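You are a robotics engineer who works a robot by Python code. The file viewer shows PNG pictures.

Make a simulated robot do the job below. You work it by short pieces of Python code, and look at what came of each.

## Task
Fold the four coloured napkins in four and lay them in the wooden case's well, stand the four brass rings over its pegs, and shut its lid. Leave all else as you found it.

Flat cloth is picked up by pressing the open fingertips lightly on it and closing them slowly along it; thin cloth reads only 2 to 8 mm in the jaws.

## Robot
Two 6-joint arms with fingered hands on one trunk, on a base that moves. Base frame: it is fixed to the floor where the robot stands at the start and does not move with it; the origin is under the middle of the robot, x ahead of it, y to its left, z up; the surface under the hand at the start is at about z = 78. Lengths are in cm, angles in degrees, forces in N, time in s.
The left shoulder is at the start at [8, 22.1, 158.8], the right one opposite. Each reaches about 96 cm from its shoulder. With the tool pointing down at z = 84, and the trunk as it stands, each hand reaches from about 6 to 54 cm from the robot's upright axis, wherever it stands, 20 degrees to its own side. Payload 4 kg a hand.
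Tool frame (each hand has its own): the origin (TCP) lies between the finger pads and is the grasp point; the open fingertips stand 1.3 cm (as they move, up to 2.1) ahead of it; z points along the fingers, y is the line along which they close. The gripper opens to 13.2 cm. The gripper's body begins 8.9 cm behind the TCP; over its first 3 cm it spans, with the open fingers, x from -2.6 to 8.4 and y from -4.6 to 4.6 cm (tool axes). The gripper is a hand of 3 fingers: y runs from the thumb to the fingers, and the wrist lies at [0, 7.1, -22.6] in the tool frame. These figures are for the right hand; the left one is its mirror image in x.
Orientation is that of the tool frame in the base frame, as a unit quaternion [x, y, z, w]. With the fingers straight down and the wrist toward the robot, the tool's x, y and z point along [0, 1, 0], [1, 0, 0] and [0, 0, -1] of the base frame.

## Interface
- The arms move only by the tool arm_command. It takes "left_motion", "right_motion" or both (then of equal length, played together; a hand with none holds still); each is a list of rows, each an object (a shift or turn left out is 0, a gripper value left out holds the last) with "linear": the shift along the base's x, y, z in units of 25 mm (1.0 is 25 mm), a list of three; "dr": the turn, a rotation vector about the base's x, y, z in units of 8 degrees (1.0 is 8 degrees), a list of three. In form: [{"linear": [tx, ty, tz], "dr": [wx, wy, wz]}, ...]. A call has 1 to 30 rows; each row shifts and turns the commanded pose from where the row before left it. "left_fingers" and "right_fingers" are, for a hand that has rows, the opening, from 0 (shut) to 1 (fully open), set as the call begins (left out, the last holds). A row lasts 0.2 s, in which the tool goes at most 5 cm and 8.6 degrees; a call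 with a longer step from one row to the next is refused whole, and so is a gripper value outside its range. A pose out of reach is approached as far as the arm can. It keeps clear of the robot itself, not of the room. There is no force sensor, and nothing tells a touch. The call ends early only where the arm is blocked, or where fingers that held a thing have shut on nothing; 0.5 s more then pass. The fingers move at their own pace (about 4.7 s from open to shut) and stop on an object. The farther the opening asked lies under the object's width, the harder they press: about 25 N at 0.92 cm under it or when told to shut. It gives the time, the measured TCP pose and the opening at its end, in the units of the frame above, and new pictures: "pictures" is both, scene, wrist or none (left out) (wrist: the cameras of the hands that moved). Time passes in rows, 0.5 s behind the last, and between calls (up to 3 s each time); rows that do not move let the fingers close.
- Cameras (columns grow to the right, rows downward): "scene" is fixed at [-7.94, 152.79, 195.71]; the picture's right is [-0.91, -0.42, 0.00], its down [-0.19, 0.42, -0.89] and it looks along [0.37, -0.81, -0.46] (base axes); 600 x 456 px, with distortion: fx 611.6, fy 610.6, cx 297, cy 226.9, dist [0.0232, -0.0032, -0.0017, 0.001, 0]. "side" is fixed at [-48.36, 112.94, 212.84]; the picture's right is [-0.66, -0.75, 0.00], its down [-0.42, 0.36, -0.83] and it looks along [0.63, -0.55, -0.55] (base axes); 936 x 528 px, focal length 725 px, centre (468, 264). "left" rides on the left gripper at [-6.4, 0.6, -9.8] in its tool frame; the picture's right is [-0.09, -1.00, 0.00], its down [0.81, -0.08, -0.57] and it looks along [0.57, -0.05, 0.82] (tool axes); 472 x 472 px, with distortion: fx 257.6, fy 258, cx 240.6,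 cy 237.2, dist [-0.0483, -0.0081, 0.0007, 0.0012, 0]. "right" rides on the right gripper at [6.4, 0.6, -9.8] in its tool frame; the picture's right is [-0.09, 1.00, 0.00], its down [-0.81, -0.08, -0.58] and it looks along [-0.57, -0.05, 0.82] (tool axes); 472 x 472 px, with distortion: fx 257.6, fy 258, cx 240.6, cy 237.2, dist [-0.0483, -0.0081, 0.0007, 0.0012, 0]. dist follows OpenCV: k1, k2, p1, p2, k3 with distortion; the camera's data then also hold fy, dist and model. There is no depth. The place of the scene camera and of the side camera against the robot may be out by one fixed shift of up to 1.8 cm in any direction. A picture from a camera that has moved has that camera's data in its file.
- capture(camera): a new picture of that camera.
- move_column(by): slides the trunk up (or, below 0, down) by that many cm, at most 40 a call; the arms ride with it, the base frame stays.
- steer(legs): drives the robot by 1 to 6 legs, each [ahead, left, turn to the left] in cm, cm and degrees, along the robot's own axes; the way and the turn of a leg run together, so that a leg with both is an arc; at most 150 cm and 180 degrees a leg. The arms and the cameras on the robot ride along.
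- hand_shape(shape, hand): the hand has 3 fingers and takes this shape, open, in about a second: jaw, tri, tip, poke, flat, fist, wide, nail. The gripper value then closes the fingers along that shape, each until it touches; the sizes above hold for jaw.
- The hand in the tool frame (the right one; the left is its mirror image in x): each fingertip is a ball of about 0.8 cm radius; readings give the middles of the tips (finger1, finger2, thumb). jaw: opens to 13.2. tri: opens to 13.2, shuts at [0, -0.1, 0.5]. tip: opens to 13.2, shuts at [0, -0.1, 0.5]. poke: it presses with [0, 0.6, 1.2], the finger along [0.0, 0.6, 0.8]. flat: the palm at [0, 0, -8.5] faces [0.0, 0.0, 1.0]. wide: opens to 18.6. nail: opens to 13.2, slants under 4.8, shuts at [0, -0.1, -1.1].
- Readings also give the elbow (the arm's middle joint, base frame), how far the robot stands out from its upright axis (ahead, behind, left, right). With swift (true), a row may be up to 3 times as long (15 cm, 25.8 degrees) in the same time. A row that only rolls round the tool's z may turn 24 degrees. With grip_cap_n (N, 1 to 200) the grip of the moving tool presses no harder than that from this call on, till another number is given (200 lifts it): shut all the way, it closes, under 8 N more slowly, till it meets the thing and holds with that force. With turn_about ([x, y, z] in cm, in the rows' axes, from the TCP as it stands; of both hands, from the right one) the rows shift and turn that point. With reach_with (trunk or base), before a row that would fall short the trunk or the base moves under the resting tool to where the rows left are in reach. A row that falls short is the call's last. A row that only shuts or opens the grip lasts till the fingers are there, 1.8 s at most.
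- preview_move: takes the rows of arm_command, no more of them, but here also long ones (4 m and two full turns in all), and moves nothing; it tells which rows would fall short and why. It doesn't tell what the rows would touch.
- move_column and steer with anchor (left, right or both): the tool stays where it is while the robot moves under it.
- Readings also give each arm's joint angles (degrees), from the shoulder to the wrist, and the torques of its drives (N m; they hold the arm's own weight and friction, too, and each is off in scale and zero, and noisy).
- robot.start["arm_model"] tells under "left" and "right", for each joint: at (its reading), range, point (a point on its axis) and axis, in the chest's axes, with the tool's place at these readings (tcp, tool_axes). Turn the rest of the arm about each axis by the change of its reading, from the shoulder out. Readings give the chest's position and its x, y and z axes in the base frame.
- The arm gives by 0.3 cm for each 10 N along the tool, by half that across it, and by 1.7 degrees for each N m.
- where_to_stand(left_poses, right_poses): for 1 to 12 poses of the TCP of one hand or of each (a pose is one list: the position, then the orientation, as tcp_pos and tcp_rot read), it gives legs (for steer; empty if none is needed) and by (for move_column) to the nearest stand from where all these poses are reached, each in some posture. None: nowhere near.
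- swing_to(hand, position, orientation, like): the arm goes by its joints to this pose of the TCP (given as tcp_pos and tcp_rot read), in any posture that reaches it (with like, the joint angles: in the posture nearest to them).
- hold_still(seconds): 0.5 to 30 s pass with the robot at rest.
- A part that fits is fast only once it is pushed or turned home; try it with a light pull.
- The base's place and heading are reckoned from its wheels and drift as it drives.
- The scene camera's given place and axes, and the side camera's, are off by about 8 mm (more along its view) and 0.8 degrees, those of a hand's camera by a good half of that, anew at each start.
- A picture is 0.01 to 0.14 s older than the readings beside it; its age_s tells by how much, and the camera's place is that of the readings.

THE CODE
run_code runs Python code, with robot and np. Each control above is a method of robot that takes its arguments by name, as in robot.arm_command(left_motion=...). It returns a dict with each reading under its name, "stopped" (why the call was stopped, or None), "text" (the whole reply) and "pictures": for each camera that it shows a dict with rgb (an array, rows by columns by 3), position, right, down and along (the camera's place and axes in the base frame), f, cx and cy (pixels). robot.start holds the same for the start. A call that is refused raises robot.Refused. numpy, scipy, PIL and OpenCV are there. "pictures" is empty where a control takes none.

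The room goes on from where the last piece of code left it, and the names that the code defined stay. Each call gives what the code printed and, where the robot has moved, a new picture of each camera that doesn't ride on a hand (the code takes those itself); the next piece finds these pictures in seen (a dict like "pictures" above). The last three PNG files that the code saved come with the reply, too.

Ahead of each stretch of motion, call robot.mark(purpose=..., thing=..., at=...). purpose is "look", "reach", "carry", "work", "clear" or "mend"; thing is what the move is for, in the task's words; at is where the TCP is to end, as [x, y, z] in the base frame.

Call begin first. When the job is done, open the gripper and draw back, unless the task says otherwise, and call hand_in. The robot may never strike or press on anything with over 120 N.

Request:
begin()

```text
The code runs in /workdir/runs/start0.
time: 0.0
left_tcp_pos: [53.25, 68.72, 119.72]
left_tcp_rot: [0.685, 0.685, 0.248, -0.004]
left_gripper_width: 13.18
left_shape: jaw
left_fingertips: [[-1.21, 7.4, 0.45], [1.16, 7.45, 0.51], [-0.06, -7.51, 0.37]]
left_joint angles: [40.9, 37.3, 0.0, 77.4, -30.4, -115.2, -46.9]
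left_joint torques: [0.74, 20.1, 0.57, 7.99, -0.51, 0.16, 0.27]
left_elbow: [27.4, 38.9, 131.2]
right_tcp_pos: [36.97, -21.98, 94.51]
right_tcp_rot: [0.685, 0.685, 0.175, 0.175]
right_gripper_width: 13.18
right_shape: jaw
right_fingertips: [[1.2, 7.42, 0.49], [-1.18, 7.38, 0.55], [0.02, -7.51, 0.33]]
right_joint angles: [0.0, -21.0, 0.0, 109.6, 0.0, -99.9, 0.0]
right_joint torques: [0.88, 1.57, -0.58, 8.49, 0.12, -0.04, -0.01]
right_elbow: [-1.9, -22.1, 122.4]
trunk travel left (down, up): [-84.0, 0.0]
robot x, y, heading: [-0.27, 0.23, 0.4]
stands out: [62.0, 29.0, 71.0, 29.0]
chest position: [0.28, 0.17, 158.74]
chest axes: [[1.0, 0.0, -0.0018], [0.0, 1.0, -0.0011], [0.0018, 0.0011, 1.0]]
at 0 s; pictures: scene, side
```

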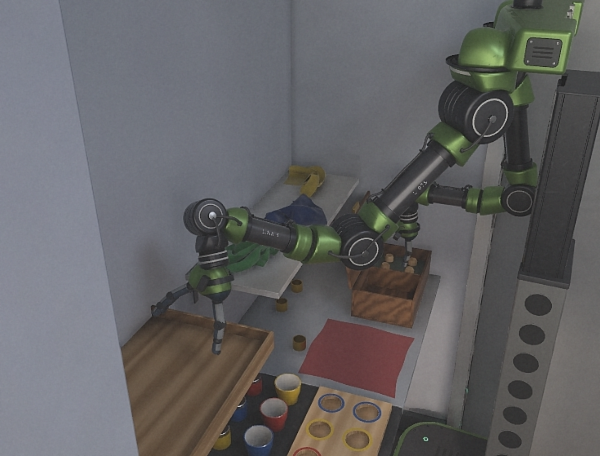

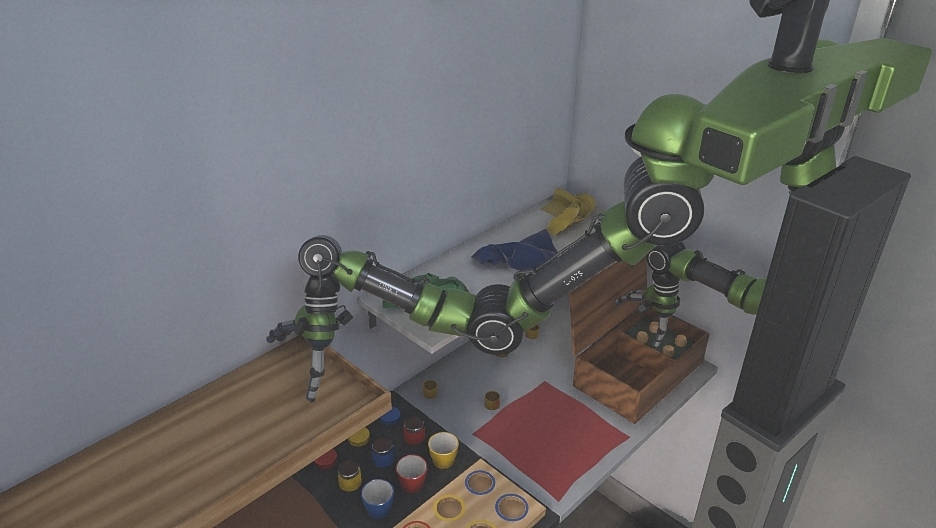

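```python
import numpy as np, cv2, json
from PIL import Image
print(robot.start.keys())
print(robot.start['arm_model'])
P={}
for c in ['scene','side','left','right']:
    r=robot.capture(camera=c)
    P[c]=r['pictures'][c]
    print(c,{k:v for k,v in P[c].items() if k!='rgb'})
def save(name,img,s=1):
    im=Image.fromarray(img)
    if s!=1: im=im.resize((int(im.width*s),int(im.height*s)),Image.LANCZOS)
    im.save(name)
save('l.png',P['left']['rgb'],2)
save('r.png',P['right']['rgb'],2)
save('side.png',P['side']['rgb'][150:528,330:780],3)
print([m for m in dir(robot) if not m.startswith('_')])
```

```text
dict_keys(['stopped', 'text', 'time', 'left_tcp_pos', 'left_tcp_rot', 'left_gripper_width', 'left_shape', 'left_fingertips', 'left_joint angles', 'left_joint torques', 'left_elbow', 'right_tcp_pos', 'right_tcp_rot', 'right_gripper_width', 'right_shape', 'right_fingertips', 'right_joint angles', 'right_joint torques', 'right_elbow', 'trunk travel left (down, up)', 'robot x, y, heading', 'stands out', 'chest position', 'chest axes', 'pictures', 'arm_model'])
{'left': {'at': [40.94, 37.27, 0.0, 77.41, -30.4, -115.25, -46.89], 'range': [[-107.0, 107.0], [-66.0, 124.0], [0.0, 0.0], [2.0, 147.0], [-164.0, 164.0], [-115.0, 115.0], [-172.0, 172.0]], 'point': [[7.7, 21.9, 10.41], [7.72, 21.91, 0.05], [12.88, 26.38, -8.89], [27.2, 38.8, -27.44], [35.91, 46.35, -26.3], [51.85, 60.19, -16.54], [49.44, 62.33, -22.75]], 'axis': [[-0.0018, -0.0011, 1.0], [0.6553, -0.7554, 0.0003], [0.0, 0.0, 0.0], [0.6553, -0.7554, 0.0003], [-0.6856, -0.595, -0.4194], [0.7256, -0.5125, -0.4592], [0.3451, -0.3062, 0.8872]], 'slides': [False, False, False, False, False, False, False], 'tcp': [52.83, 68.46, -38.67], 'tool_axes': [[-0.0613, 0.9359, 0.3469], [0.9393, -0.0635, 0.3372], [0.3376, 0.3465, -0.8752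]]}, 'right': {'at': [0.02, -21.04, 0.0, 109.62, 0.02, -99.88, -0.04], 'range': [[-107.0, 107.0], [-66.0, 124.0], [0.0, 0.0], [2.0, 147.0], [-164.0, 164.0], [-115.0, 115.0], [-172.0, 172.0]], 'point': [[7.7, -22.27, 10.36], [7.72, -22.26, 0.0], [3.7, -22.24, -10.5], [-2.14, -22.21, -36.37], [8.72, -22.21, -40.42], [31.97, -22.22, -40.96], [30.61, -22.21, -47.83]], 'axis': [[0.0018, 0.0011, -1.0], [-0.0003, -1.0, -0.0011], [0.0, 0.0, 0.0], [-0.0003, -1.0, -0.0011], [0.9997, -0.0003, -0.0231], [-0.0003, -1.0, -0.0014], [-0.1942, 0.0014, -0.981]], 'slides': [False, False, False, False, False, False, False], 'tcp': [36.64, -22.18, -64.14], 'tool_axes': [[-0.0003, 1.0, 0.0015], [0.8763, -0.0005, 0.4817], [0.4817, 0.0015, -0.8763]]}}
scene {'position': array([ -7.94, 152.79, 195.71]), 'right': array([-0.9094, -0.416 ,  0.    ]), 'down': array([-0.1911,  0.4179, -0.8882]), 'along': array([ 0.3694, -0.8077, -0.4595]), 'f': 611.6, 'cx': 297.0, 'cy': 226.9, 'fy': 610.6, 'dist': array([ 0.0232, -0.0032, -0.0017,  0.001 ,  0.    ]), 'model': 'radial', 'age_s': 0.054}
side {'position': array([-48.36, 112.94, 212.84]), 'right': array([-0.6593, -0.7518,  0.    ]), 'down': array([-0.4152,  0.3641, -0.8337]), 'along': array([ 0.6268, -0.5497, -0.5522]), 'f': 725.3, 'cx': 468.0, 'cy': 264.0, 'age_s': 0.069}
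left {'position': array([ 50.85,  59.33, 126.27]), 'right': array([-0.9307, -0.0262, -0.3648]), 'down': array([-0.3139,  0.5693,  0.7599]), 'along': array([ 0.1878,  0.8218, -0.538 ]), 'f': 257.6, 'cx': 240.6, 'cy': 237.2, 'fy': 258.0, 'dist': array([-0.0483, -0.0081,  0.0007,  0.0012,  0.    ]), 'model': 'radial', 'age_s': 0.052}
right {'position': array([ 32.79, -15.6 , 103.36]), 'right': array([ 0.8742, -0.0903,  0.477 ]), 'down': array([-0.3402, -0.8148,  0.4694]), 'along': array([ 0.3462, -0.5726, -0.7431]), 'f': 257.6, 'cx': 240.6, 'cy': 237.2, 'fy': 258.0, 'dist': array([-0.0483, -0.0081,  0.0007,  0.0012,  0.    ]), 'model': 'radial', 'age_s': 0.032}
['Refused', 'start']
at 0 s; pictures: l.png, r.png, side.png
```

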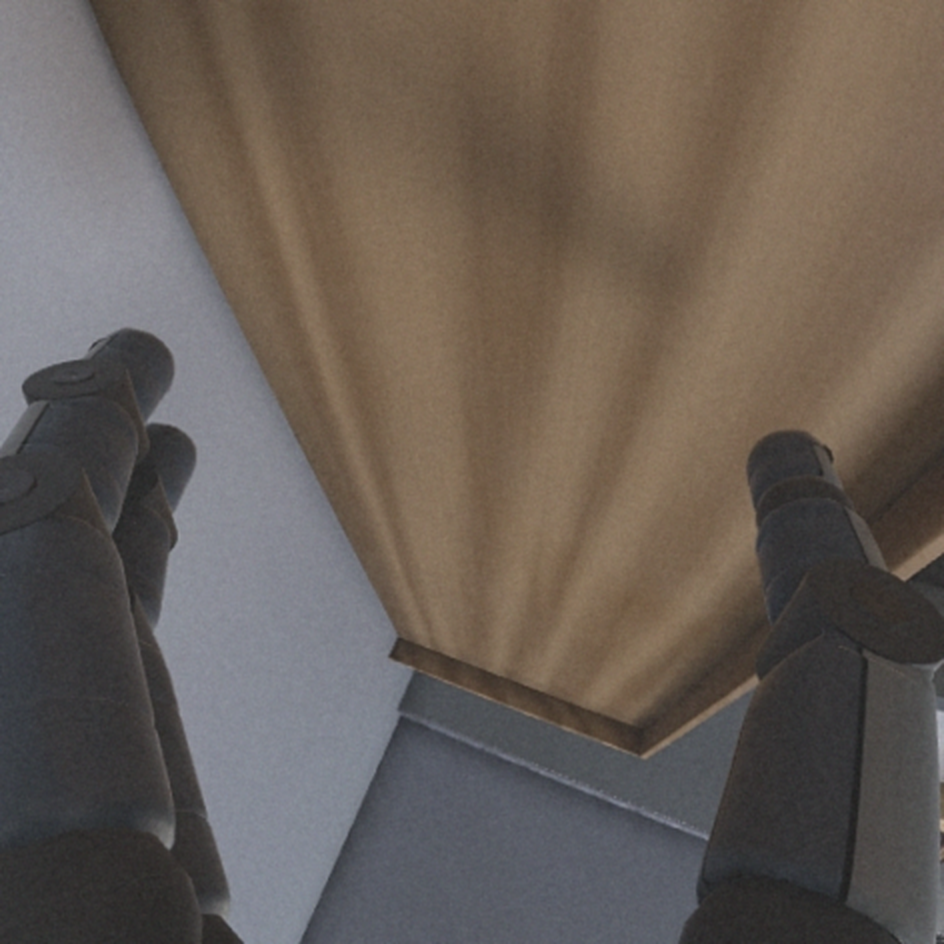

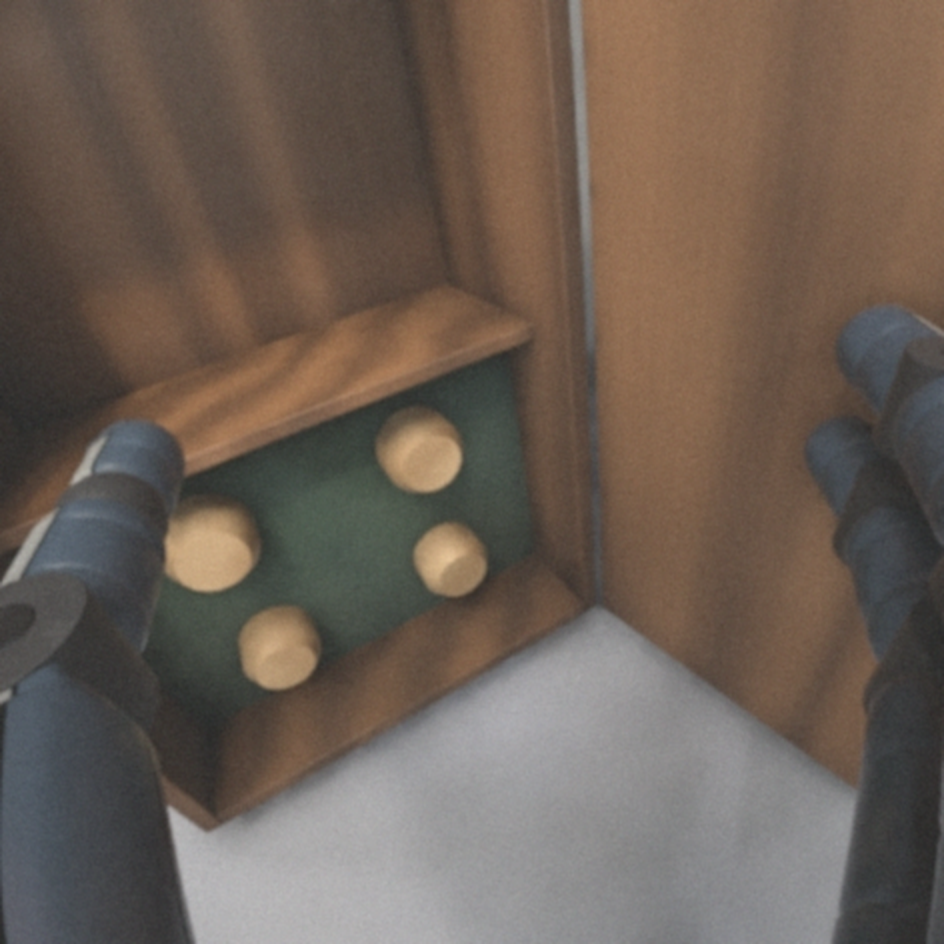

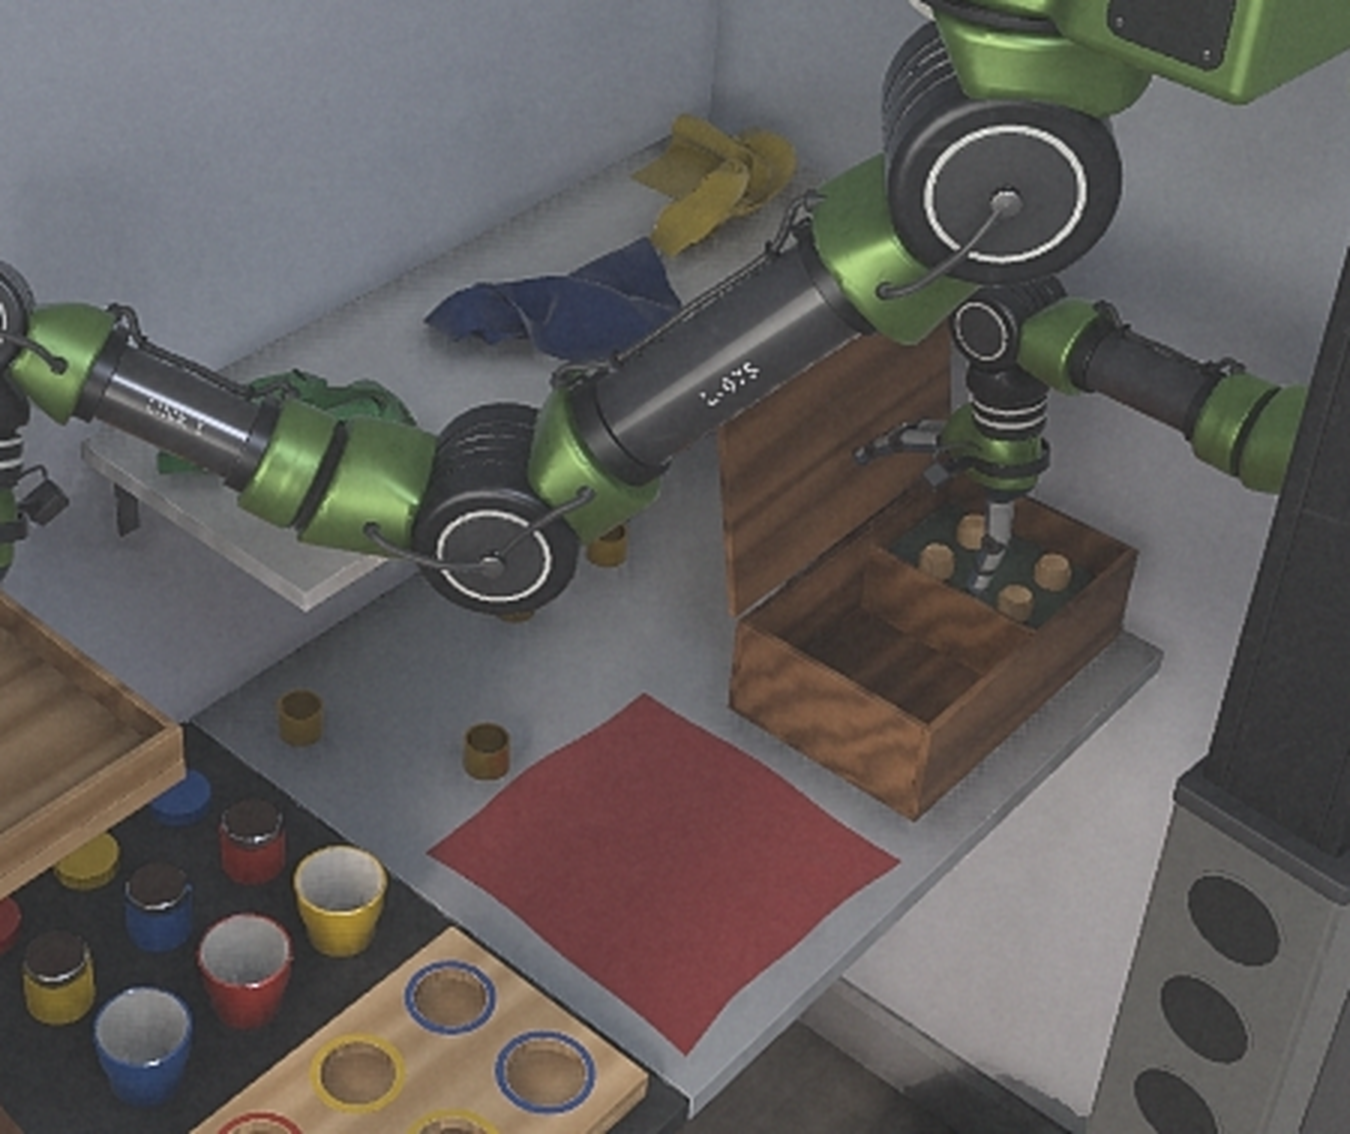

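```python
from scipy.spatial.transform import Rotation as Rot
def K_of(p):
    return np.array([[p['f'],0,p['cx']],[0,p.get('fy',p['f']),p['cy']],[0,0,1.]]), np.array(p.get('dist',np.zeros(5)),float)
def Rc(p): return np.array([p['right'],p['down'],p['along']],float)
def ray(p,uv):
    K,d=K_of(p)
    n=cv2.undistortPoints(np.array([[uv]],float),K,d)[0,0]
    v=Rc(p).T@np.array([n[0],n[1],1.]); return np.array(p['position'],float), v/np.linalg.norm(v)
def onz(p,uv,z):
    o,v=ray(p,uv); return o+v*(z-o[2])/v[2]
def proj(p,X):
    X=np.atleast_2d(np.array(X,float)); K,d=K_of(p)
    c=(X-np.array(p['position']))@Rc(p).T
    uv,_=cv2.projectPoints(c,np.zeros(3),np.zeros(3),K,d); return uv[:,0]
def tri(obs):
    A=np.zeros((3,3));b=np.zeros(3);rs=[]
    for p,uv in obs:
        o,v=ray(p,uv);M=np.eye(3)-np.outer(v,v);A+=M;b+=M@o;rs.append((o,M))
    X=np.linalg.solve(A,b); return X,[round(float(np.linalg.norm(M@(X-o))),2) for o,M in rs]
def crop(p,x0,y0,x1,y1,s,name,grid=20,gain=1.0):
    img=p['rgb'] if isinstance(p,dict) else p
    im=np.clip(img[y0:y1,x0:x1].astype(float)*gain,0,255).astype(np.uint8)
    im=cv2.resize(im,None,fx=s,fy=s,interpolation=cv2.INTER_CUBIC)
    if grid:
        for x in range((x0//grid+1)*grid,x1,grid):
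            X=int((x-x0+.5)*s); cv2.line(im,(X,0),(X,8),(255,255,0),1); cv2.putText(im,str(x),(X-12,20),0,.38,(255,255,0),1)
        for y in range((y0//grid+1)*grid,y1,grid):
            Y=int((y-y0+.5)*s); cv2.line(im,(0,Y),(8,Y),(255,255,0),1); cv2.putText(im,str(y),(10,Y+4),0,.38,(255,255,0),1)
        for x in range((x0//grid+1)*grid,x1,grid):
            for y in range((y0//grid+1)*grid,y1,grid):
                cv2.circle(im,(int((x-x0+.5)*s),int((y-y0+.5)*s)),1,(255,255,0),-1)
    Image.fromarray(im).save(name)
np.set_printoptions(precision=2,suppress=True)
crop(P['scene'],210,150,460,420,4.5,'a.png',gain=1.4)
crop(P['side'],340,170,740,520,3.4,'b.png',gain=1.4)
```

```text
at 0 s; pictures: a.png, b.png
```

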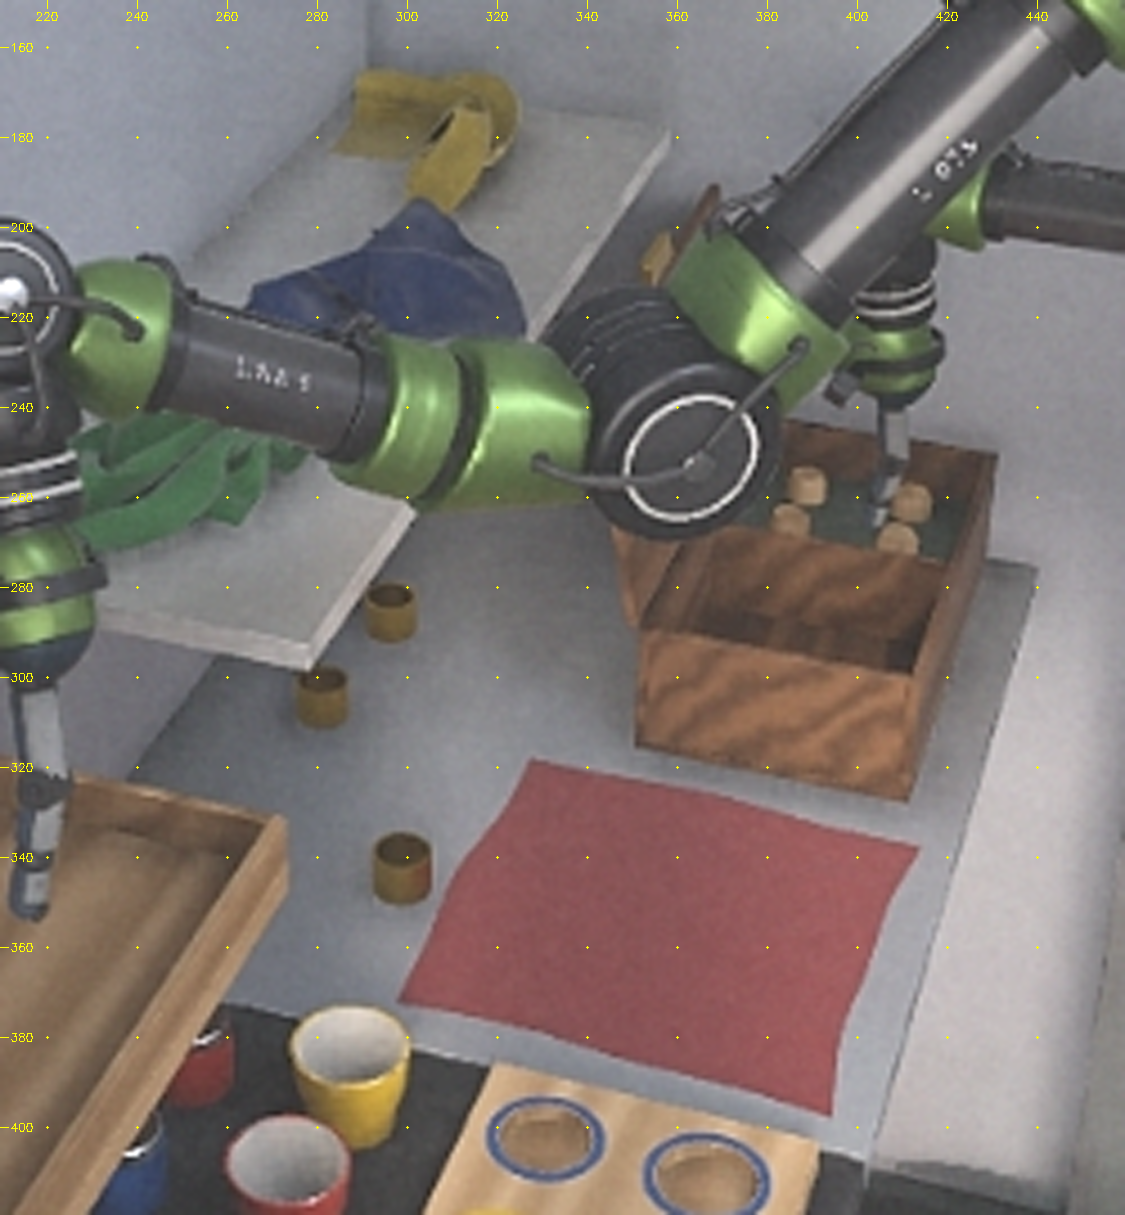

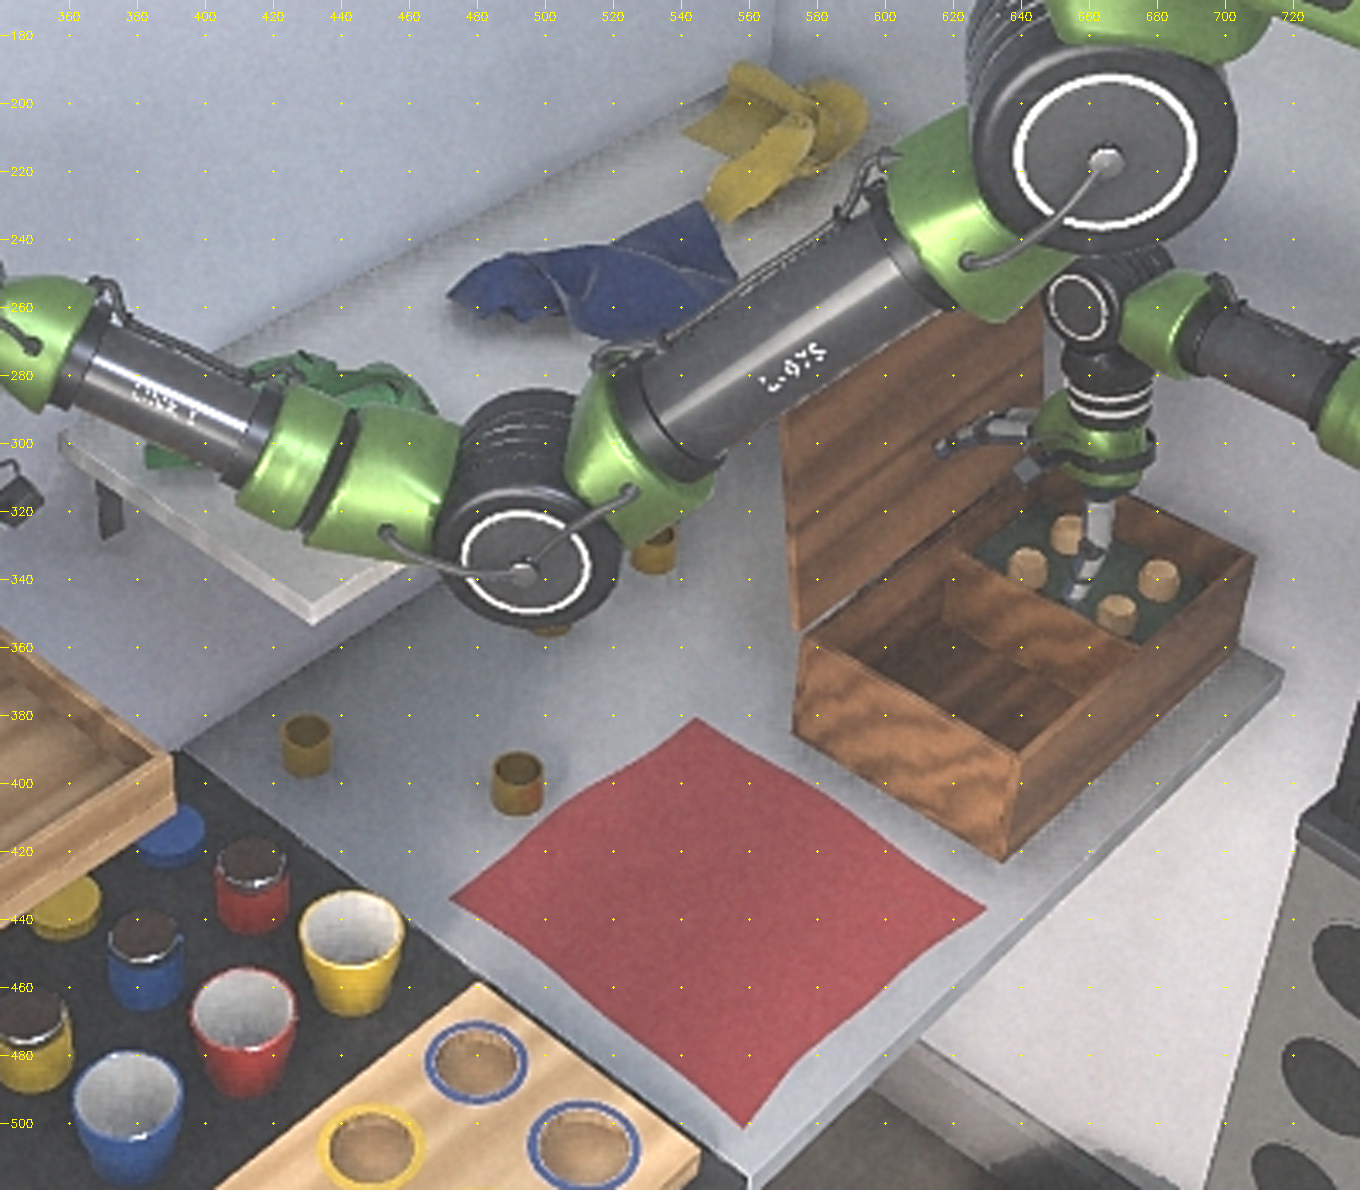

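```python
S=P['scene'];D=P['side'];Rr=P['right']
def a(x,y): return (210+x/4.5-.5,150+y/4.5-.5)
def b(x,y): return (340+x/3.4-.5,170+y/3.4-.5)
pts={'red far right':(a(530,760),b(696,717)),'red near right':(a(920,848),b(987,909)),'red near left':(a(832,1115),b(744,1128)),'red far left':(a(398,1000),b(449,898)),
'case bot near-left':(a(908,802),b(1003,862)),'case bot far-left':(a(636,745),b(793,733)),'case top near-left':(a(912,675),b(1018,758)),'case top far-left':(a(642,630),b(803,636)),'case top near right':(a(997,455),b(1255,557)),
'table near right':(a(1038,567),b(1284,673)),'table near left':(a(868,1160),b(750,1175)),
'shelf front left':(a(308,657),b(313,610)),'ringA top':(a(402,848),b(518,767)),'ringB top':(a(390,597),b(653,537)),
'cup yellow':(a(350,1045),b(352,930)),'tray corner':(a(280,818),b(167,757)),
'peg near left':(a(899,535),b(1117,607)),'peg near right':(a(911,494),b(1160,572)),'peg far left':(a(791,514),b(1027,560)),'peg far right':(a(807,477),b(1068,527)),
'yellow tip':(a(333,153),b(682,132)),'blue tip':(a(420,198),b(700,202)),
}
for k,(u,v) in pts.items():
    X,e=tri([(S,u),(D,v)]); print(k,X,e, onz(S,u,78),onz(D,v,78))
print('rings',onz(D,b(306,763),78),onz(D,b(518,802),78),onz(D,b(653,562),78),onz(D,b(548,625),78),onz(S,a(322,715),78),onz(S,a(390,628),78),onz(S,a(402,890),78))
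def r(x,y): return (x/2-.5,y/2-.5)
for k,uv in {'peg near left':r(216,555),'peg near right':r(285,663),'peg far left':r(430,462),'peg far right':r(461,573)}.items():
    print(k,tri([(S,pts[k][0]),(D,pts[k][1]),(Rr,uv)]))
```

```text
red far right [51.79 -3.01 74.3 ] [0.88, 0.88] [50.81  0.7  78.  ] [48.14  0.84 78.  ]
red near right [22.54 -3.73 74.99] [0.99, 0.99] [22.6  -0.99 78.  ] [20.02 -0.31 78.  ]
red near left [20.49 25.08 75.64] [0.86, 0.86] [20.64 26.72 78.  ] [18.47 27.25 78.  ]
red far left [49.26 26.3  75.46] [0.72, 0.72] [48.75 28.22 78.  ] [46.65 28.44 78.  ]
case bot near-left [24.65 -8.3  75.19] [1.01, 1.01] [24.73 -5.76 78.  ] [22.16 -4.92 78.  ]
case bot far-left [44.94 -7.14 74.91] [0.97, 0.97] [44.5  -4.22 78.  ] [41.8  -3.58 78.  ]
case top near-left [25.28 -8.71 85.52] [1.19, 1.19] [ 28.66 -21.41  78.  ] [ 28.31 -14.68  78.  ]
case top far-left [44.96 -7.14 85.14] [0.9, 0.9] [ 49.32 -18.75  78.  ] [ 49.08 -12.94  78.  ]
case top near right [ 27.53 -43.21  84.91] [1.24, 1.24] [ 30.89 -57.48  78.  ] [ 30.25 -50.16  78.  ]
table near right [ 23.23 -44.13  74.73] [1.38, 1.38] [ 23.52 -40.73  78.  ] [ 20.18 -38.96  78.  ]
table near left [17.59 27.57 75.48] [0.72, 0.72] [17.63 29.47 78.  ] [15.68 29.69 78.  ]
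shelf front left [ 49.75  37.71 109.2 ] [0.46, 0.46] [71.25 -4.58 78.  ] [78.49 15.56 78.  ]
ringA top [54.19 14.77 78.03] [0.75, 0.75] [54.97 13.88 78.  ] [53.33 15.37 78.  ]
ringB top [ 68.44 -14.62  77.27] [1.02, 1.02] [ 69.09 -14.93  78.  ] [ 66.55 -12.97  78.  ]
cup yellow [47.66 36.89 80.86] [0.68, 0.68] [49.73 33.28 78.  ] [48.95 35.74 78.  ]
tray corner [ 43.26  53.97 111.16] [0.54, 0.54] [64.13 14.35 78.  ] [72.23 35.24 78.  ]
peg near left [ 32.29 -31.42  82.85] [1.05, 1.05] [ 35.01 -40.94  78.  ] [ 34.12 -35.63  78.  ]
peg near right [ 33.14 -38.64  82.33] [1.24, 1.24] [ 35.87 -47.87  78.  ] [ 34.47 -42.26  78.  ]
peg far left [ 40.81 -30.63  83.04] [1.09, 1.09] [ 44.08 -40.5   78.  ] [ 43.01 -34.99  78.  ]
peg far right [ 41.46 -37.15  82.81] [1.12, 1.12] [ 44.68 -47.    78.  ] [ 43.47 -41.42  78.  ]
yellow tip [ 79.13 -26.91 108.96] [0.82, 0.82] [111.74 -93.15  78.  ] [115.46 -67.24  78.  ]
blue tip [ 66.63 -15.8  111.9 ] [0.88, 0.88] [ 98.38 -86.25  78.  ] [103.52 -57.64  78.  ]
rings [64.55 27.49 78.  ] [50.53 17.96 78.  ] [ 64.12 -10.51  78.  ] [64.06  2.01 78.  ] [66.92  1.89 78.  ] [ 67.23 -10.86  78.  ] [53.09 18.03 78.  ]
peg near left (array([ 30.42, -27.48,  86.  ]), [1.6, 1.02, 0.81])
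peg near right (array([ 30.93, -33.75,  86.19]), [1.84, 1.28, 0.98])
peg far left (array([ 39.69, -28.6 ,  84.42]), [1.44, 0.86, 0.59])
peg far right (array([ 40.83, -36.71,  83.29]), [1.37, 1.0, 0.83])
at 0 s; pictures: none, as the robot has not moved
```

```python
from scipy.optimize import least_squares
AM=robot.start['arm_model']
ST={k:v for k,v in robot.start.items() if k not in('pictures',)}
def fk(h,q,st=None):
    st=st or ST
    m=AM[h]; R=np.eye(3); t=np.zeros(3); pts=[]
    for i in range(7):
        p=np.array(m['point'][i]); ax=np.array(m['axis'][i])
        pts.append(R@p+t)
        if np.linalg.norm(ax)<.5: continue
        Ri=Rot.from_rotvec(ax/np.linalg.norm(ax)*np.radians(q[i]-m['at'][i])).as_matrix()
        t=R@(p-Ri@p)+t; R=R@Ri
    C=np.array(st['chest axes']).T; c=np.array(st['chest position'])
    T=C@(R@np.array(m['tcp'])+t)+c
    Rt=C@R@np.array(m['tool_axes']).T
    return T,Rt,np.array([C@p+c for p in pts])
for h in('left','right'):
    T,Rt,pp=fk(h,ST[h+'_joint angles']); print(T,ST[h+'_tcp_pos'],Rot.from_matrix(Rt).as_quat(),ST[h+'_tcp_rot']);print(pp)
IDX=[0,1,3,4,5,6]
def ik(h,pos,R,q0,st=None):
    rg=np.array(AM[h]['range'])[IDX]
    def f(x):
        q=np.zeros(7);q[IDX]=x;T,Rt,_=fk(h,q,st)
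        return np.r_[T-pos,Rot.from_matrix(Rt@R.T).as_rotvec()*30]
    x0=np.clip(np.array(q0,float)[IDX],rg[:,0]+.01,rg[:,1]-.01)
    s=least_squares(f,x0,bounds=(rg[:,0],rg[:,1]),max_nfev=60)
    q=np.zeros(7);q[IDX]=s.x; return q,np.linalg.norm(s.fun)
def Rdown(yaw,tilt=0,roll=0):
    # yaw: direction (deg from +x) of tool y (thumb->fingers); tilt>0 leans the fingers' pointing direction toward +tool y
    y=np.array([np.cos(np.radians(yaw)),np.sin(np.radians(yaw)),0]);z=np.array([0,0,-1.]);x=np.cross(y,z)
    R=np.c_[x,y,z]
    return R@Rot.from_euler('x',-tilt,degrees=True).as_matrix()@Rot.from_euler('y',roll,degrees=True).as_matrix()
print(Rdown(0,28.8))
for h,sg,pl in(('right',-1,[(24,3,79),(47,3,79),(35,-17,80)]),('left',1,[(23,24,79),(46,25,79)])):
  for pos in pl:
    q=ST['right_joint angles']
    print(h,pos)
    for yaw in (0,30,60,90,120,150,180):
        q,e=ik(h,np.array(pos),Rdown(sg*yaw),q); print('  ',sg*yaw,q.round(0),round(e,2),fk(h,q)[2][[3,5]].round(0).tolist())
```

```text
[ 53.1   68.58 119.93] [53.25, 68.72, 119.72] [ 0.69  0.68  0.25 -0.  ] [0.685, 0.685, 0.248, -0.004]
[[  8.    22.08 169.11]
 [  8.    22.08 158.75]
 [ 13.15  26.54 149.8 ]
 [ 27.45  38.94 131.22]
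 [ 36.17  46.48 132.34]
 [ 52.13  60.32 142.07]
 [ 49.72  62.46 135.86]]
[ 36.83 -22.08  94.56] [36.97, -21.98, 94.51] [0.69 0.69 0.18 0.18] [0.685, 0.685, 0.175, 0.175]
[[  8.   -22.09 169.11]
 [  8.   -22.09 158.75]
 [  3.97 -22.08 148.25]
 [ -1.9  -22.08 122.39]
 [  8.95 -22.08 118.33]
 [ 32.2  -22.09 117.75]
 [ 30.83 -22.09 110.88]]
[[ 0.    0.88  0.48]
 [ 1.    0.    0.  ]
 [ 0.    0.48 -0.88]]
right (24, 3, 79)
   0 [-47.   4.   0.  57.  28. -90.  40.] 0.0 [[12.0, -18.0, 122.0], [31.0, 3.0, 102.0]]
   -30 [-44.  -2.   0.  63.  39. -78.  60.] 0.0 [[10.0, -20.0, 121.0], [30.0, -1.0, 102.0]]
   -60 [-44.  -7.   0.  69.  46. -60.  81.] 0.0 [[7.0, -23.0, 121.0], [28.0, -3.0, 102.0]]
   -90 [-48. -12.   0.  73.  44. -38. 108.] 0.0 [[5.0, -25.0, 121.0], [24.0, -4.0, 102.0]]
   -120 [-57. -14.   0.  75.   6. -21. 172.] 0.0 [[5.0, -27.0, 121.0], [20.0, -3.0, 102.0]]
   -150 [-42. -15.   0.  72.  19. -15. 172.] 8.23 [[3.0, -26.0, 122.0], [23.0, -8.0, 100.0]]
   -180 [-70.  -8.   0.  70. 133.  56.  95.] 0.0 [[7.0, -24.0, 121.0], [17.0, 3.0, 102.0]]
right (47, 3, 79)
   0 [-29.  36.   0.  12.  18. -80.  20.] 4.62 [[30.0, -10.0, 131.0], [50.0, 1.0, 105.0]]
   -30 [-26.  35.   0.  12.  34. -72.  38.] 3.3 [[30.0, -11.0, 130.0], [50.0, -2.0, 104.0]]
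   -60 [-24.  33.   0.  12.  48. -59.  54.] 1.45 [[30.0, -12.0, 129.0], [49.0, -4.0, 103.0]]
   -90 [-25.  36.   0.   2.  66. -40.  61.] 0.27 [[31.0, -12.0, 131.0], [47.0, -4.0, 101.0]]
   -120 [-28.  34.   0.   2.  85. -21.  70.] 1.83 [[30.0, -11.0, 130.0], [45.0, -3.0, 100.0]]
   -150 [-33.  34.   0.   2.  36.   4. 146.] 2.36 [[28.0, -9.0, 130.0], [42.0, 0.0, 100.0]]
   -180 [-38.  35.   0.   2.  99.  24. 111.] 1.6 [[27.0, -7.0, 130.0], [41.0, 4.0, 100.0]]
right (35, -17, 80)
   0 [  -8.    3.    0.   60.    6. -103.    8.] 0.0 [[14.0, -21.0, 122.0], [42.0, -17.0, 103.0]]
   -30 [ -3.   1.   0.  63.  21. -98.  29.] 0.0 [[12.0, -22.0, 121.0], [41.0, -21.0, 103.0]]
   -60 [  2.  -3.   0.  67.  33. -88.  50.] 0.0 [[10.0, -22.0, 121.0], [39.0, -23.0, 103.0]]
   -90 [  4.  -9.   0.  72.  42. -73.  69.] 0.0 [[6.0, -22.0, 121.0], [35.0, -24.0, 103.0]]
   -120 [  3. -14.   0.  77.  46. -52.  92.] 0.0 [[3.0, -22.0, 121.0], [31.0, -23.0, 103.0]]
   -150 [ -4. -17.   0.  80.  34. -30. 129.] 0.0 [[0.0, -23.0, 122.0], [29.0, -21.0, 103.0]]
   -180 [ -3. -18.   0.  80.  11. -21. 172.] 3.57 [[-0.0, -22.0, 122.0], [28.0, -21.0, 102.0]]
left (23, 24, 79)
   0 [   5.  -15.    0.   76.   -3. -101.   -4.] 0.0 [[2.0, 22.0, 122.0], [30.0, 24.0, 102.0]]
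   30 [  14.  -15.    0.   76.   10. -100.   14.] 0.0 [[2.0, 21.0, 122.0], [29.0, 28.0, 102.0]]
   60 [ 23. -17.   0.  78.  23. -94.  31.] 0.0 [[1.0, 19.0, 122.0], [27.0, 30.0, 102.0]]
   90 [ 31. -21.   0.  80.  34. -84.  48.] 0.0 [[-0.0, 17.0, 122.0], [23.0, 31.0, 102.0]]
   120 [ 35. -25.   0.  83.  44. -68.  64.] 0.0 [[-2.0, 15.0, 123.0], [19.0, 30.0, 102.0]]
   150 [ 32. -30.   0.  85.  51. -46.  84.] 0.0 [[-5.0, 14.0, 124.0], [17.0, 28.0, 102.0]]
   180 [ 14. -32.   0.  86.  32. -16. 138.] 0.0 [[-8.0, 18.0, 125.0], [16.0, 24.0, 102.0]]
left (46, 25, 79)
   0 [  4.  32.   0.  12.  -2. -84.  -3.] 0.65 [[31.0, 24.0, 129.0], [52.0, 25.0, 102.0]]
   30 [  8.  32.   0.  12.  14. -82.  15.] 0.36 [[31.0, 25.0, 129.0], [52.0, 28.0, 102.0]]
   60 [ 12.  23.   0.  30.  29. -83.  36.] 0.0 [[25.0, 26.0, 126.0], [50.0, 31.0, 102.0]]
   90 [ 15.  14.   0.  44.  40. -74.  58.] 0.0 [[20.0, 25.0, 123.0], [46.0, 32.0, 102.0]]
   120 [ 15.   6.   0.  54.  47. -58.  80.] 0.0 [[16.0, 24.0, 122.0], [42.0, 31.0, 102.0]]
   150 [ 11.   1.   0.  60.  44. -38. 109.] 0.0 [[12.0, 23.0, 121.0], [40.0, 29.0, 102.0]]
   180 [  5.  -2.   0.  63.   9. -22. 167.] 0.0 [[11.0, 22.0, 121.0], [39.0, 25.0, 102.0]]
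at 0 s; pictures: none, as the robot has not moved
```

```python
def pose(st,h): return np.array(st[h+'_tcp_pos'],float),Rot.from_quat(st[h+'_tcp_rot']).as_matrix()
def tips(st,h):
    T,R=pose(st,h); return np.array(st[h+'_fingertips'])@R.T+T
def tile(items,name,s=8,half=22,gain=1.5,ncol=4):
    ims=[]
    for p,uv,marks in items:
        x0=int(round(uv[0]))-half;y0=int(round(uv[1]))-half
        img=cv2.copyMakeBorder(p['rgb'],200,200,200,200,cv2.BORDER_CONSTANT)
        im=np.clip(img[y0+200:y0+200+2*half,x0+200:x0+200+2*half].astype(float)*gain,0,255).astype(np.uint8)
        im=cv2.resize(im,None,fx=s,fy=s,interpolation=cv2.INTER_CUBIC)
        for m in marks: cv2.drawMarker(im,(int((m[0]-x0+.5)*s),int((m[1]-y0+.5)*s)),(255,0,255),cv2.MARKER_CROSS,8,1)
        cv2.putText(im,f'{x0},{y0}',(3,12),0,.45,(255,255,0),1)
        im[:,-1]=255;im[-1]=255
        ims.append(im)
    while len(ims)%ncol: ims.append(np.zeros_like(ims[0]))
    Image.fromarray(np.vstack([np.hstack(ims[i:i+ncol]) for i in range(0,len(ims),ncol)])).save(name)
it=[]
for p in(S,D):
    for h in('left','right'):
        uv=proj(p,tips(ST,h)); print(uv)
        it+=[(p,uv[0],uv),(p,uv[2],uv)]
tile(it,'a.png')
it=[]
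for h in('left','right'):
    p=P[h];uv=proj(p,tips(ST,h)); print(uv)
    it+=[(p,uv[0],uv),(p,uv[1],uv),(p,uv[2],uv)]
tile(it,'b.png',s=4,half=45,ncol=3)
```

```text
[[170.29 308.73]
 [163.91 311.39]
 [224.91 349.02]]
[[372.56 240.94]
 [374.81 238.05]
 [410.37 265.76]]
[[279.32 336.92]
 [268.72 338.79]
 [310.68 395.92]]
[[616.26 297.97]
 [621.87 294.77]
 [655.49 339.99]]
[[ 72.99 187.11]
 [ 85.48 231.13]
 [392.14 235.74]]
[[407.43 187.32]
 [392.97 231.67]
 [ 87.79 236.59]]
at 0 s; pictures: a.png, b.png
```

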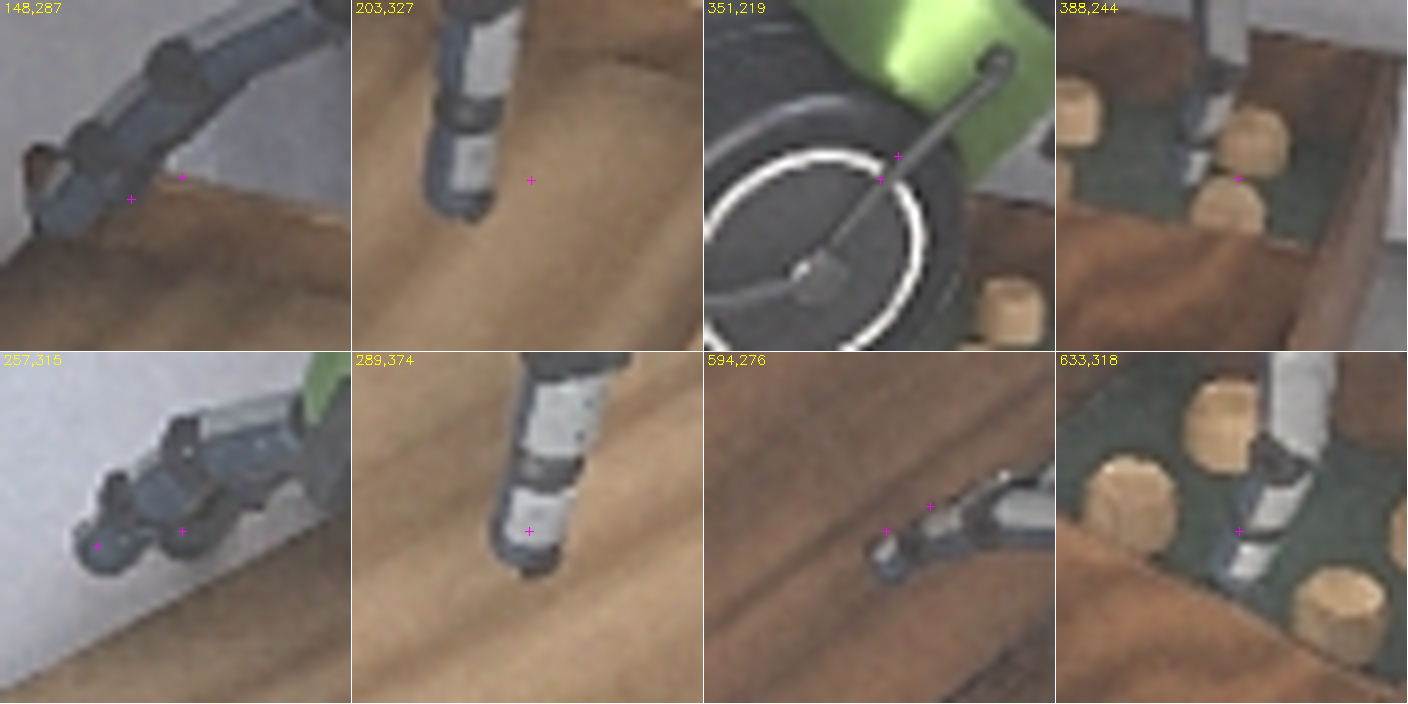

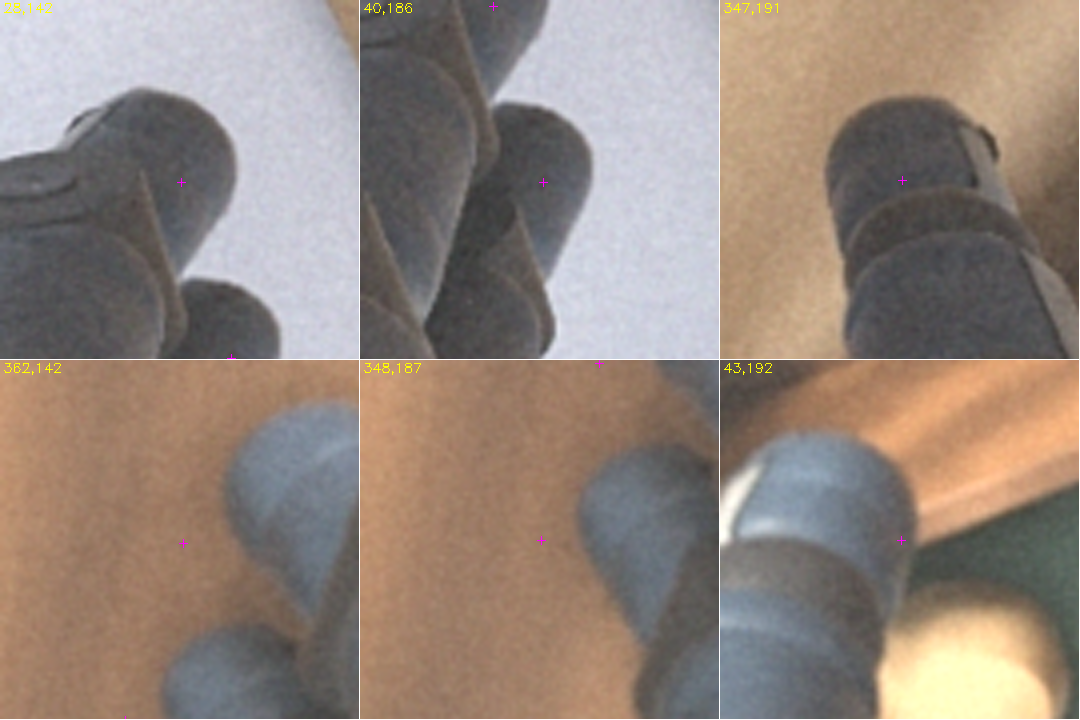

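```python
CAMS=['scene','side','left','right']
CAL={c:np.zeros(6) for c in CAMS}
def cal(p,c,x=None):
    x=CAL[c] if x is None else x
    R=Rc(p); U,_,Vt=np.linalg.svd(R); R=U@Vt
    R2=Rot.from_rotvec(np.radians(x[:3])).as_matrix()@R
    q=dict(p); q['position']=np.array(p['position'])+R.T@x[3:]; q['right'],q['down'],q['along']=R2
    return q
OBS=[]   # (cam, rawpic, name or xyz, uv, sigma)
PRI={}   # name -> (xyz, sigma)
def ob(c,p,n,uv,s=1.0): OBS.append((c,p,n,np.array(uv,float),s))
for k,(u,v) in pts.items():
    s=2.0 if k in('table near left','yellow tip','blue tip','tray corner') else .7
    ob('scene',S,k,u,s);ob('side',D,k,v,s)
for k,uv in {'peg near left':r(216,562),'peg near right':r(286,664),'peg far left':r(430,462),'peg far right':r(461,573),'case top near right':r(210,830)}.items(): ob('right',Rr,k,uv,2)
tl=tips(ST,'left');tr=tips(ST,'right')
ob('scene',S,tl[2],(203+(460-352)/8-.5,327+187/8-.5),1);ob('scene',S,tl[1],(148+60/8-.5,287+210/8-.5),1.2)
ob('scene',S,tr[2],(388+(1190-1056)/8-.5,244+170/8-.5),1.2)
ob('side',D,tl[1],(257+105/8-.5,315+(546-352)/8-.5),.8);ob('side',D,tl[2],(289+(526-352)/8-.5,374+(543-352)/8-.5),.8)
ob('side',D,tr[0],(594+(888-704)/8-.5,276+(562-352)/8-.5),1);ob('side',D,tr[2],(633+(1238-1056)/8-.5,318+(568-352)/8-.5),1)
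for X,uv in zip(tl,[(66.3,183.5),(80,228),(393,234.3)]): ob('left',P['left'],X,uv,2.5)
for X,uv in zip(tr,[(443,174),(422,226.5),(69,232)]): ob('right',Rr,X,uv,2.5)
TABLE=['red far right','red near right','red near left','red far left','case bot near-left','case bot far-left','table near right']
PT={}
def fproj(p,X):
    c=Rc(p)@(X-p['position']); x,y=c[0]/c[2],c[1]/c[2]; d=p.get('dist',np.zeros(5)); r2=x*x+y*y
    k=1+d[0]*r2+d[1]*r2*r2+d[4]*r2**3
    return np.array([p['f']*(x*k+2*d[2]*x*y+d[3]*(r2+2*x*x))+p['cx'],p.get('fy',p['f'])*(y*k+d[2]*(r2+2*y*y)+2*d[3]*x*y)+p['cy']])
def BA(zt=(78,1.0),verbose=True):
    names=sorted({o[2] for o in OBS if isinstance(o[2],str)})
    X0=[PT[n] if n in PT else tri([(cal(o[1],o[0]),o[3]) for o in OBS if isinstance(o[2],str) and o[2]==n])[0] for n in names]
    def f(x):
        res=[];cs={c:x[6*i:6*i+6] for i,c in enumerate(CAMS)};cache={}
        X=dict(zip(names,x[25:].reshape(-1,3)))
        for c,p,n,uv,s in OBS:
            if id(p) not in cache: cache[id(p)]=cal(p,c,cs[c])
            res+=list((fproj(cache[id(p)],X[n] if isinstance(n,str) else n)-uv)/s)
        for c in CAMS: res+=list(cs[c]/([.6,.6,.6,1.2,1.2,2] if c in('scene','side') else [.5,.5,.5,.45,.45,.9]))
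        res.append((x[24]-zt[0])/zt[1])
        for n in TABLE:
            if n in X: res.append((X[n][2]-x[24]-(.2 if n.startswith('red') else 0))/.1)
        return np.array(res)
    s=least_squares(f,np.r_[np.concatenate([CAL[c] for c in CAMS]),78,np.ravel(X0)],loss='soft_l1',f_scale=2)
    for i,c in enumerate(CAMS): CAL[c]=s.x[6*i:6*i+6]
    PT.update(zip(names,s.x[25:].reshape(-1,3)))
    if verbose:
        print('table',s.x[24].round(2),{c:CAL[c] for c in CAMS})
        for n in names: print(n,PT[n])
    e=s.fun[:2*len(OBS)].reshape(-1,2)
    for o,ee in zip(OBS,e):
        if np.linalg.norm(ee)>2.5: print('BAD',o[0],o[2],ee*o[4])
    print('rms',np.sqrt((e**2).mean()))
    return s.x[24]
ZT=BA()
```

```text
table 78.06 {'scene': array([ 0.14, -0.25, -0.21,  1.3 , -0.45, -0.11]), 'side': array([-0.17, -0.06,  0.58, -0.36, -0.05, -0.1 ]), 'left': array([ 0.03, -0.03,  0.1 ,  0.11,  0.09,  0.27]), 'right': array([ 0.  ,  0.06,  0.06, -0.21,  0.18,  1.76])}
blue tip [ 62.73 -11.39 115.33]
case bot far-left [42.52 -4.7  78.07]
case bot near-left [22.8  -6.18 78.07]
case top far-left [42.3  -4.18 88.52]
case top near right [ 25.31 -39.41  88.38]
case top near-left [23.25 -6.14 88.51]
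cup yellow [45.19 38.41 83.78]
peg far left [ 38.29 -27.21  86.47]
peg far right [ 38.85 -33.43  86.4 ]
peg near left [ 30.13 -28.32  86.06]
peg near right [ 30.64 -34.62  86.05]
red far left [46.89 27.83 78.27]
red far right [48.74  0.11 78.25]
red near left [18.77 26.45 78.26]
red near right [20.57 -1.31 78.26]
ringA top [51.42 16.97 81.3 ]
ringB top [ 65.02 -11.26  81.02]
shelf front left [ 46.87  39.82 112.04]
table near left [15.93 28.89 78.12]
table near right [ 21.24 -40.86  78.06]
tray corner [ 40.68  55.5  113.73]
yellow tip [ 74.63 -21.86 112.68]
rms 0.26483392228443664
at 0 s; pictures: none, as the robot has not moved
```

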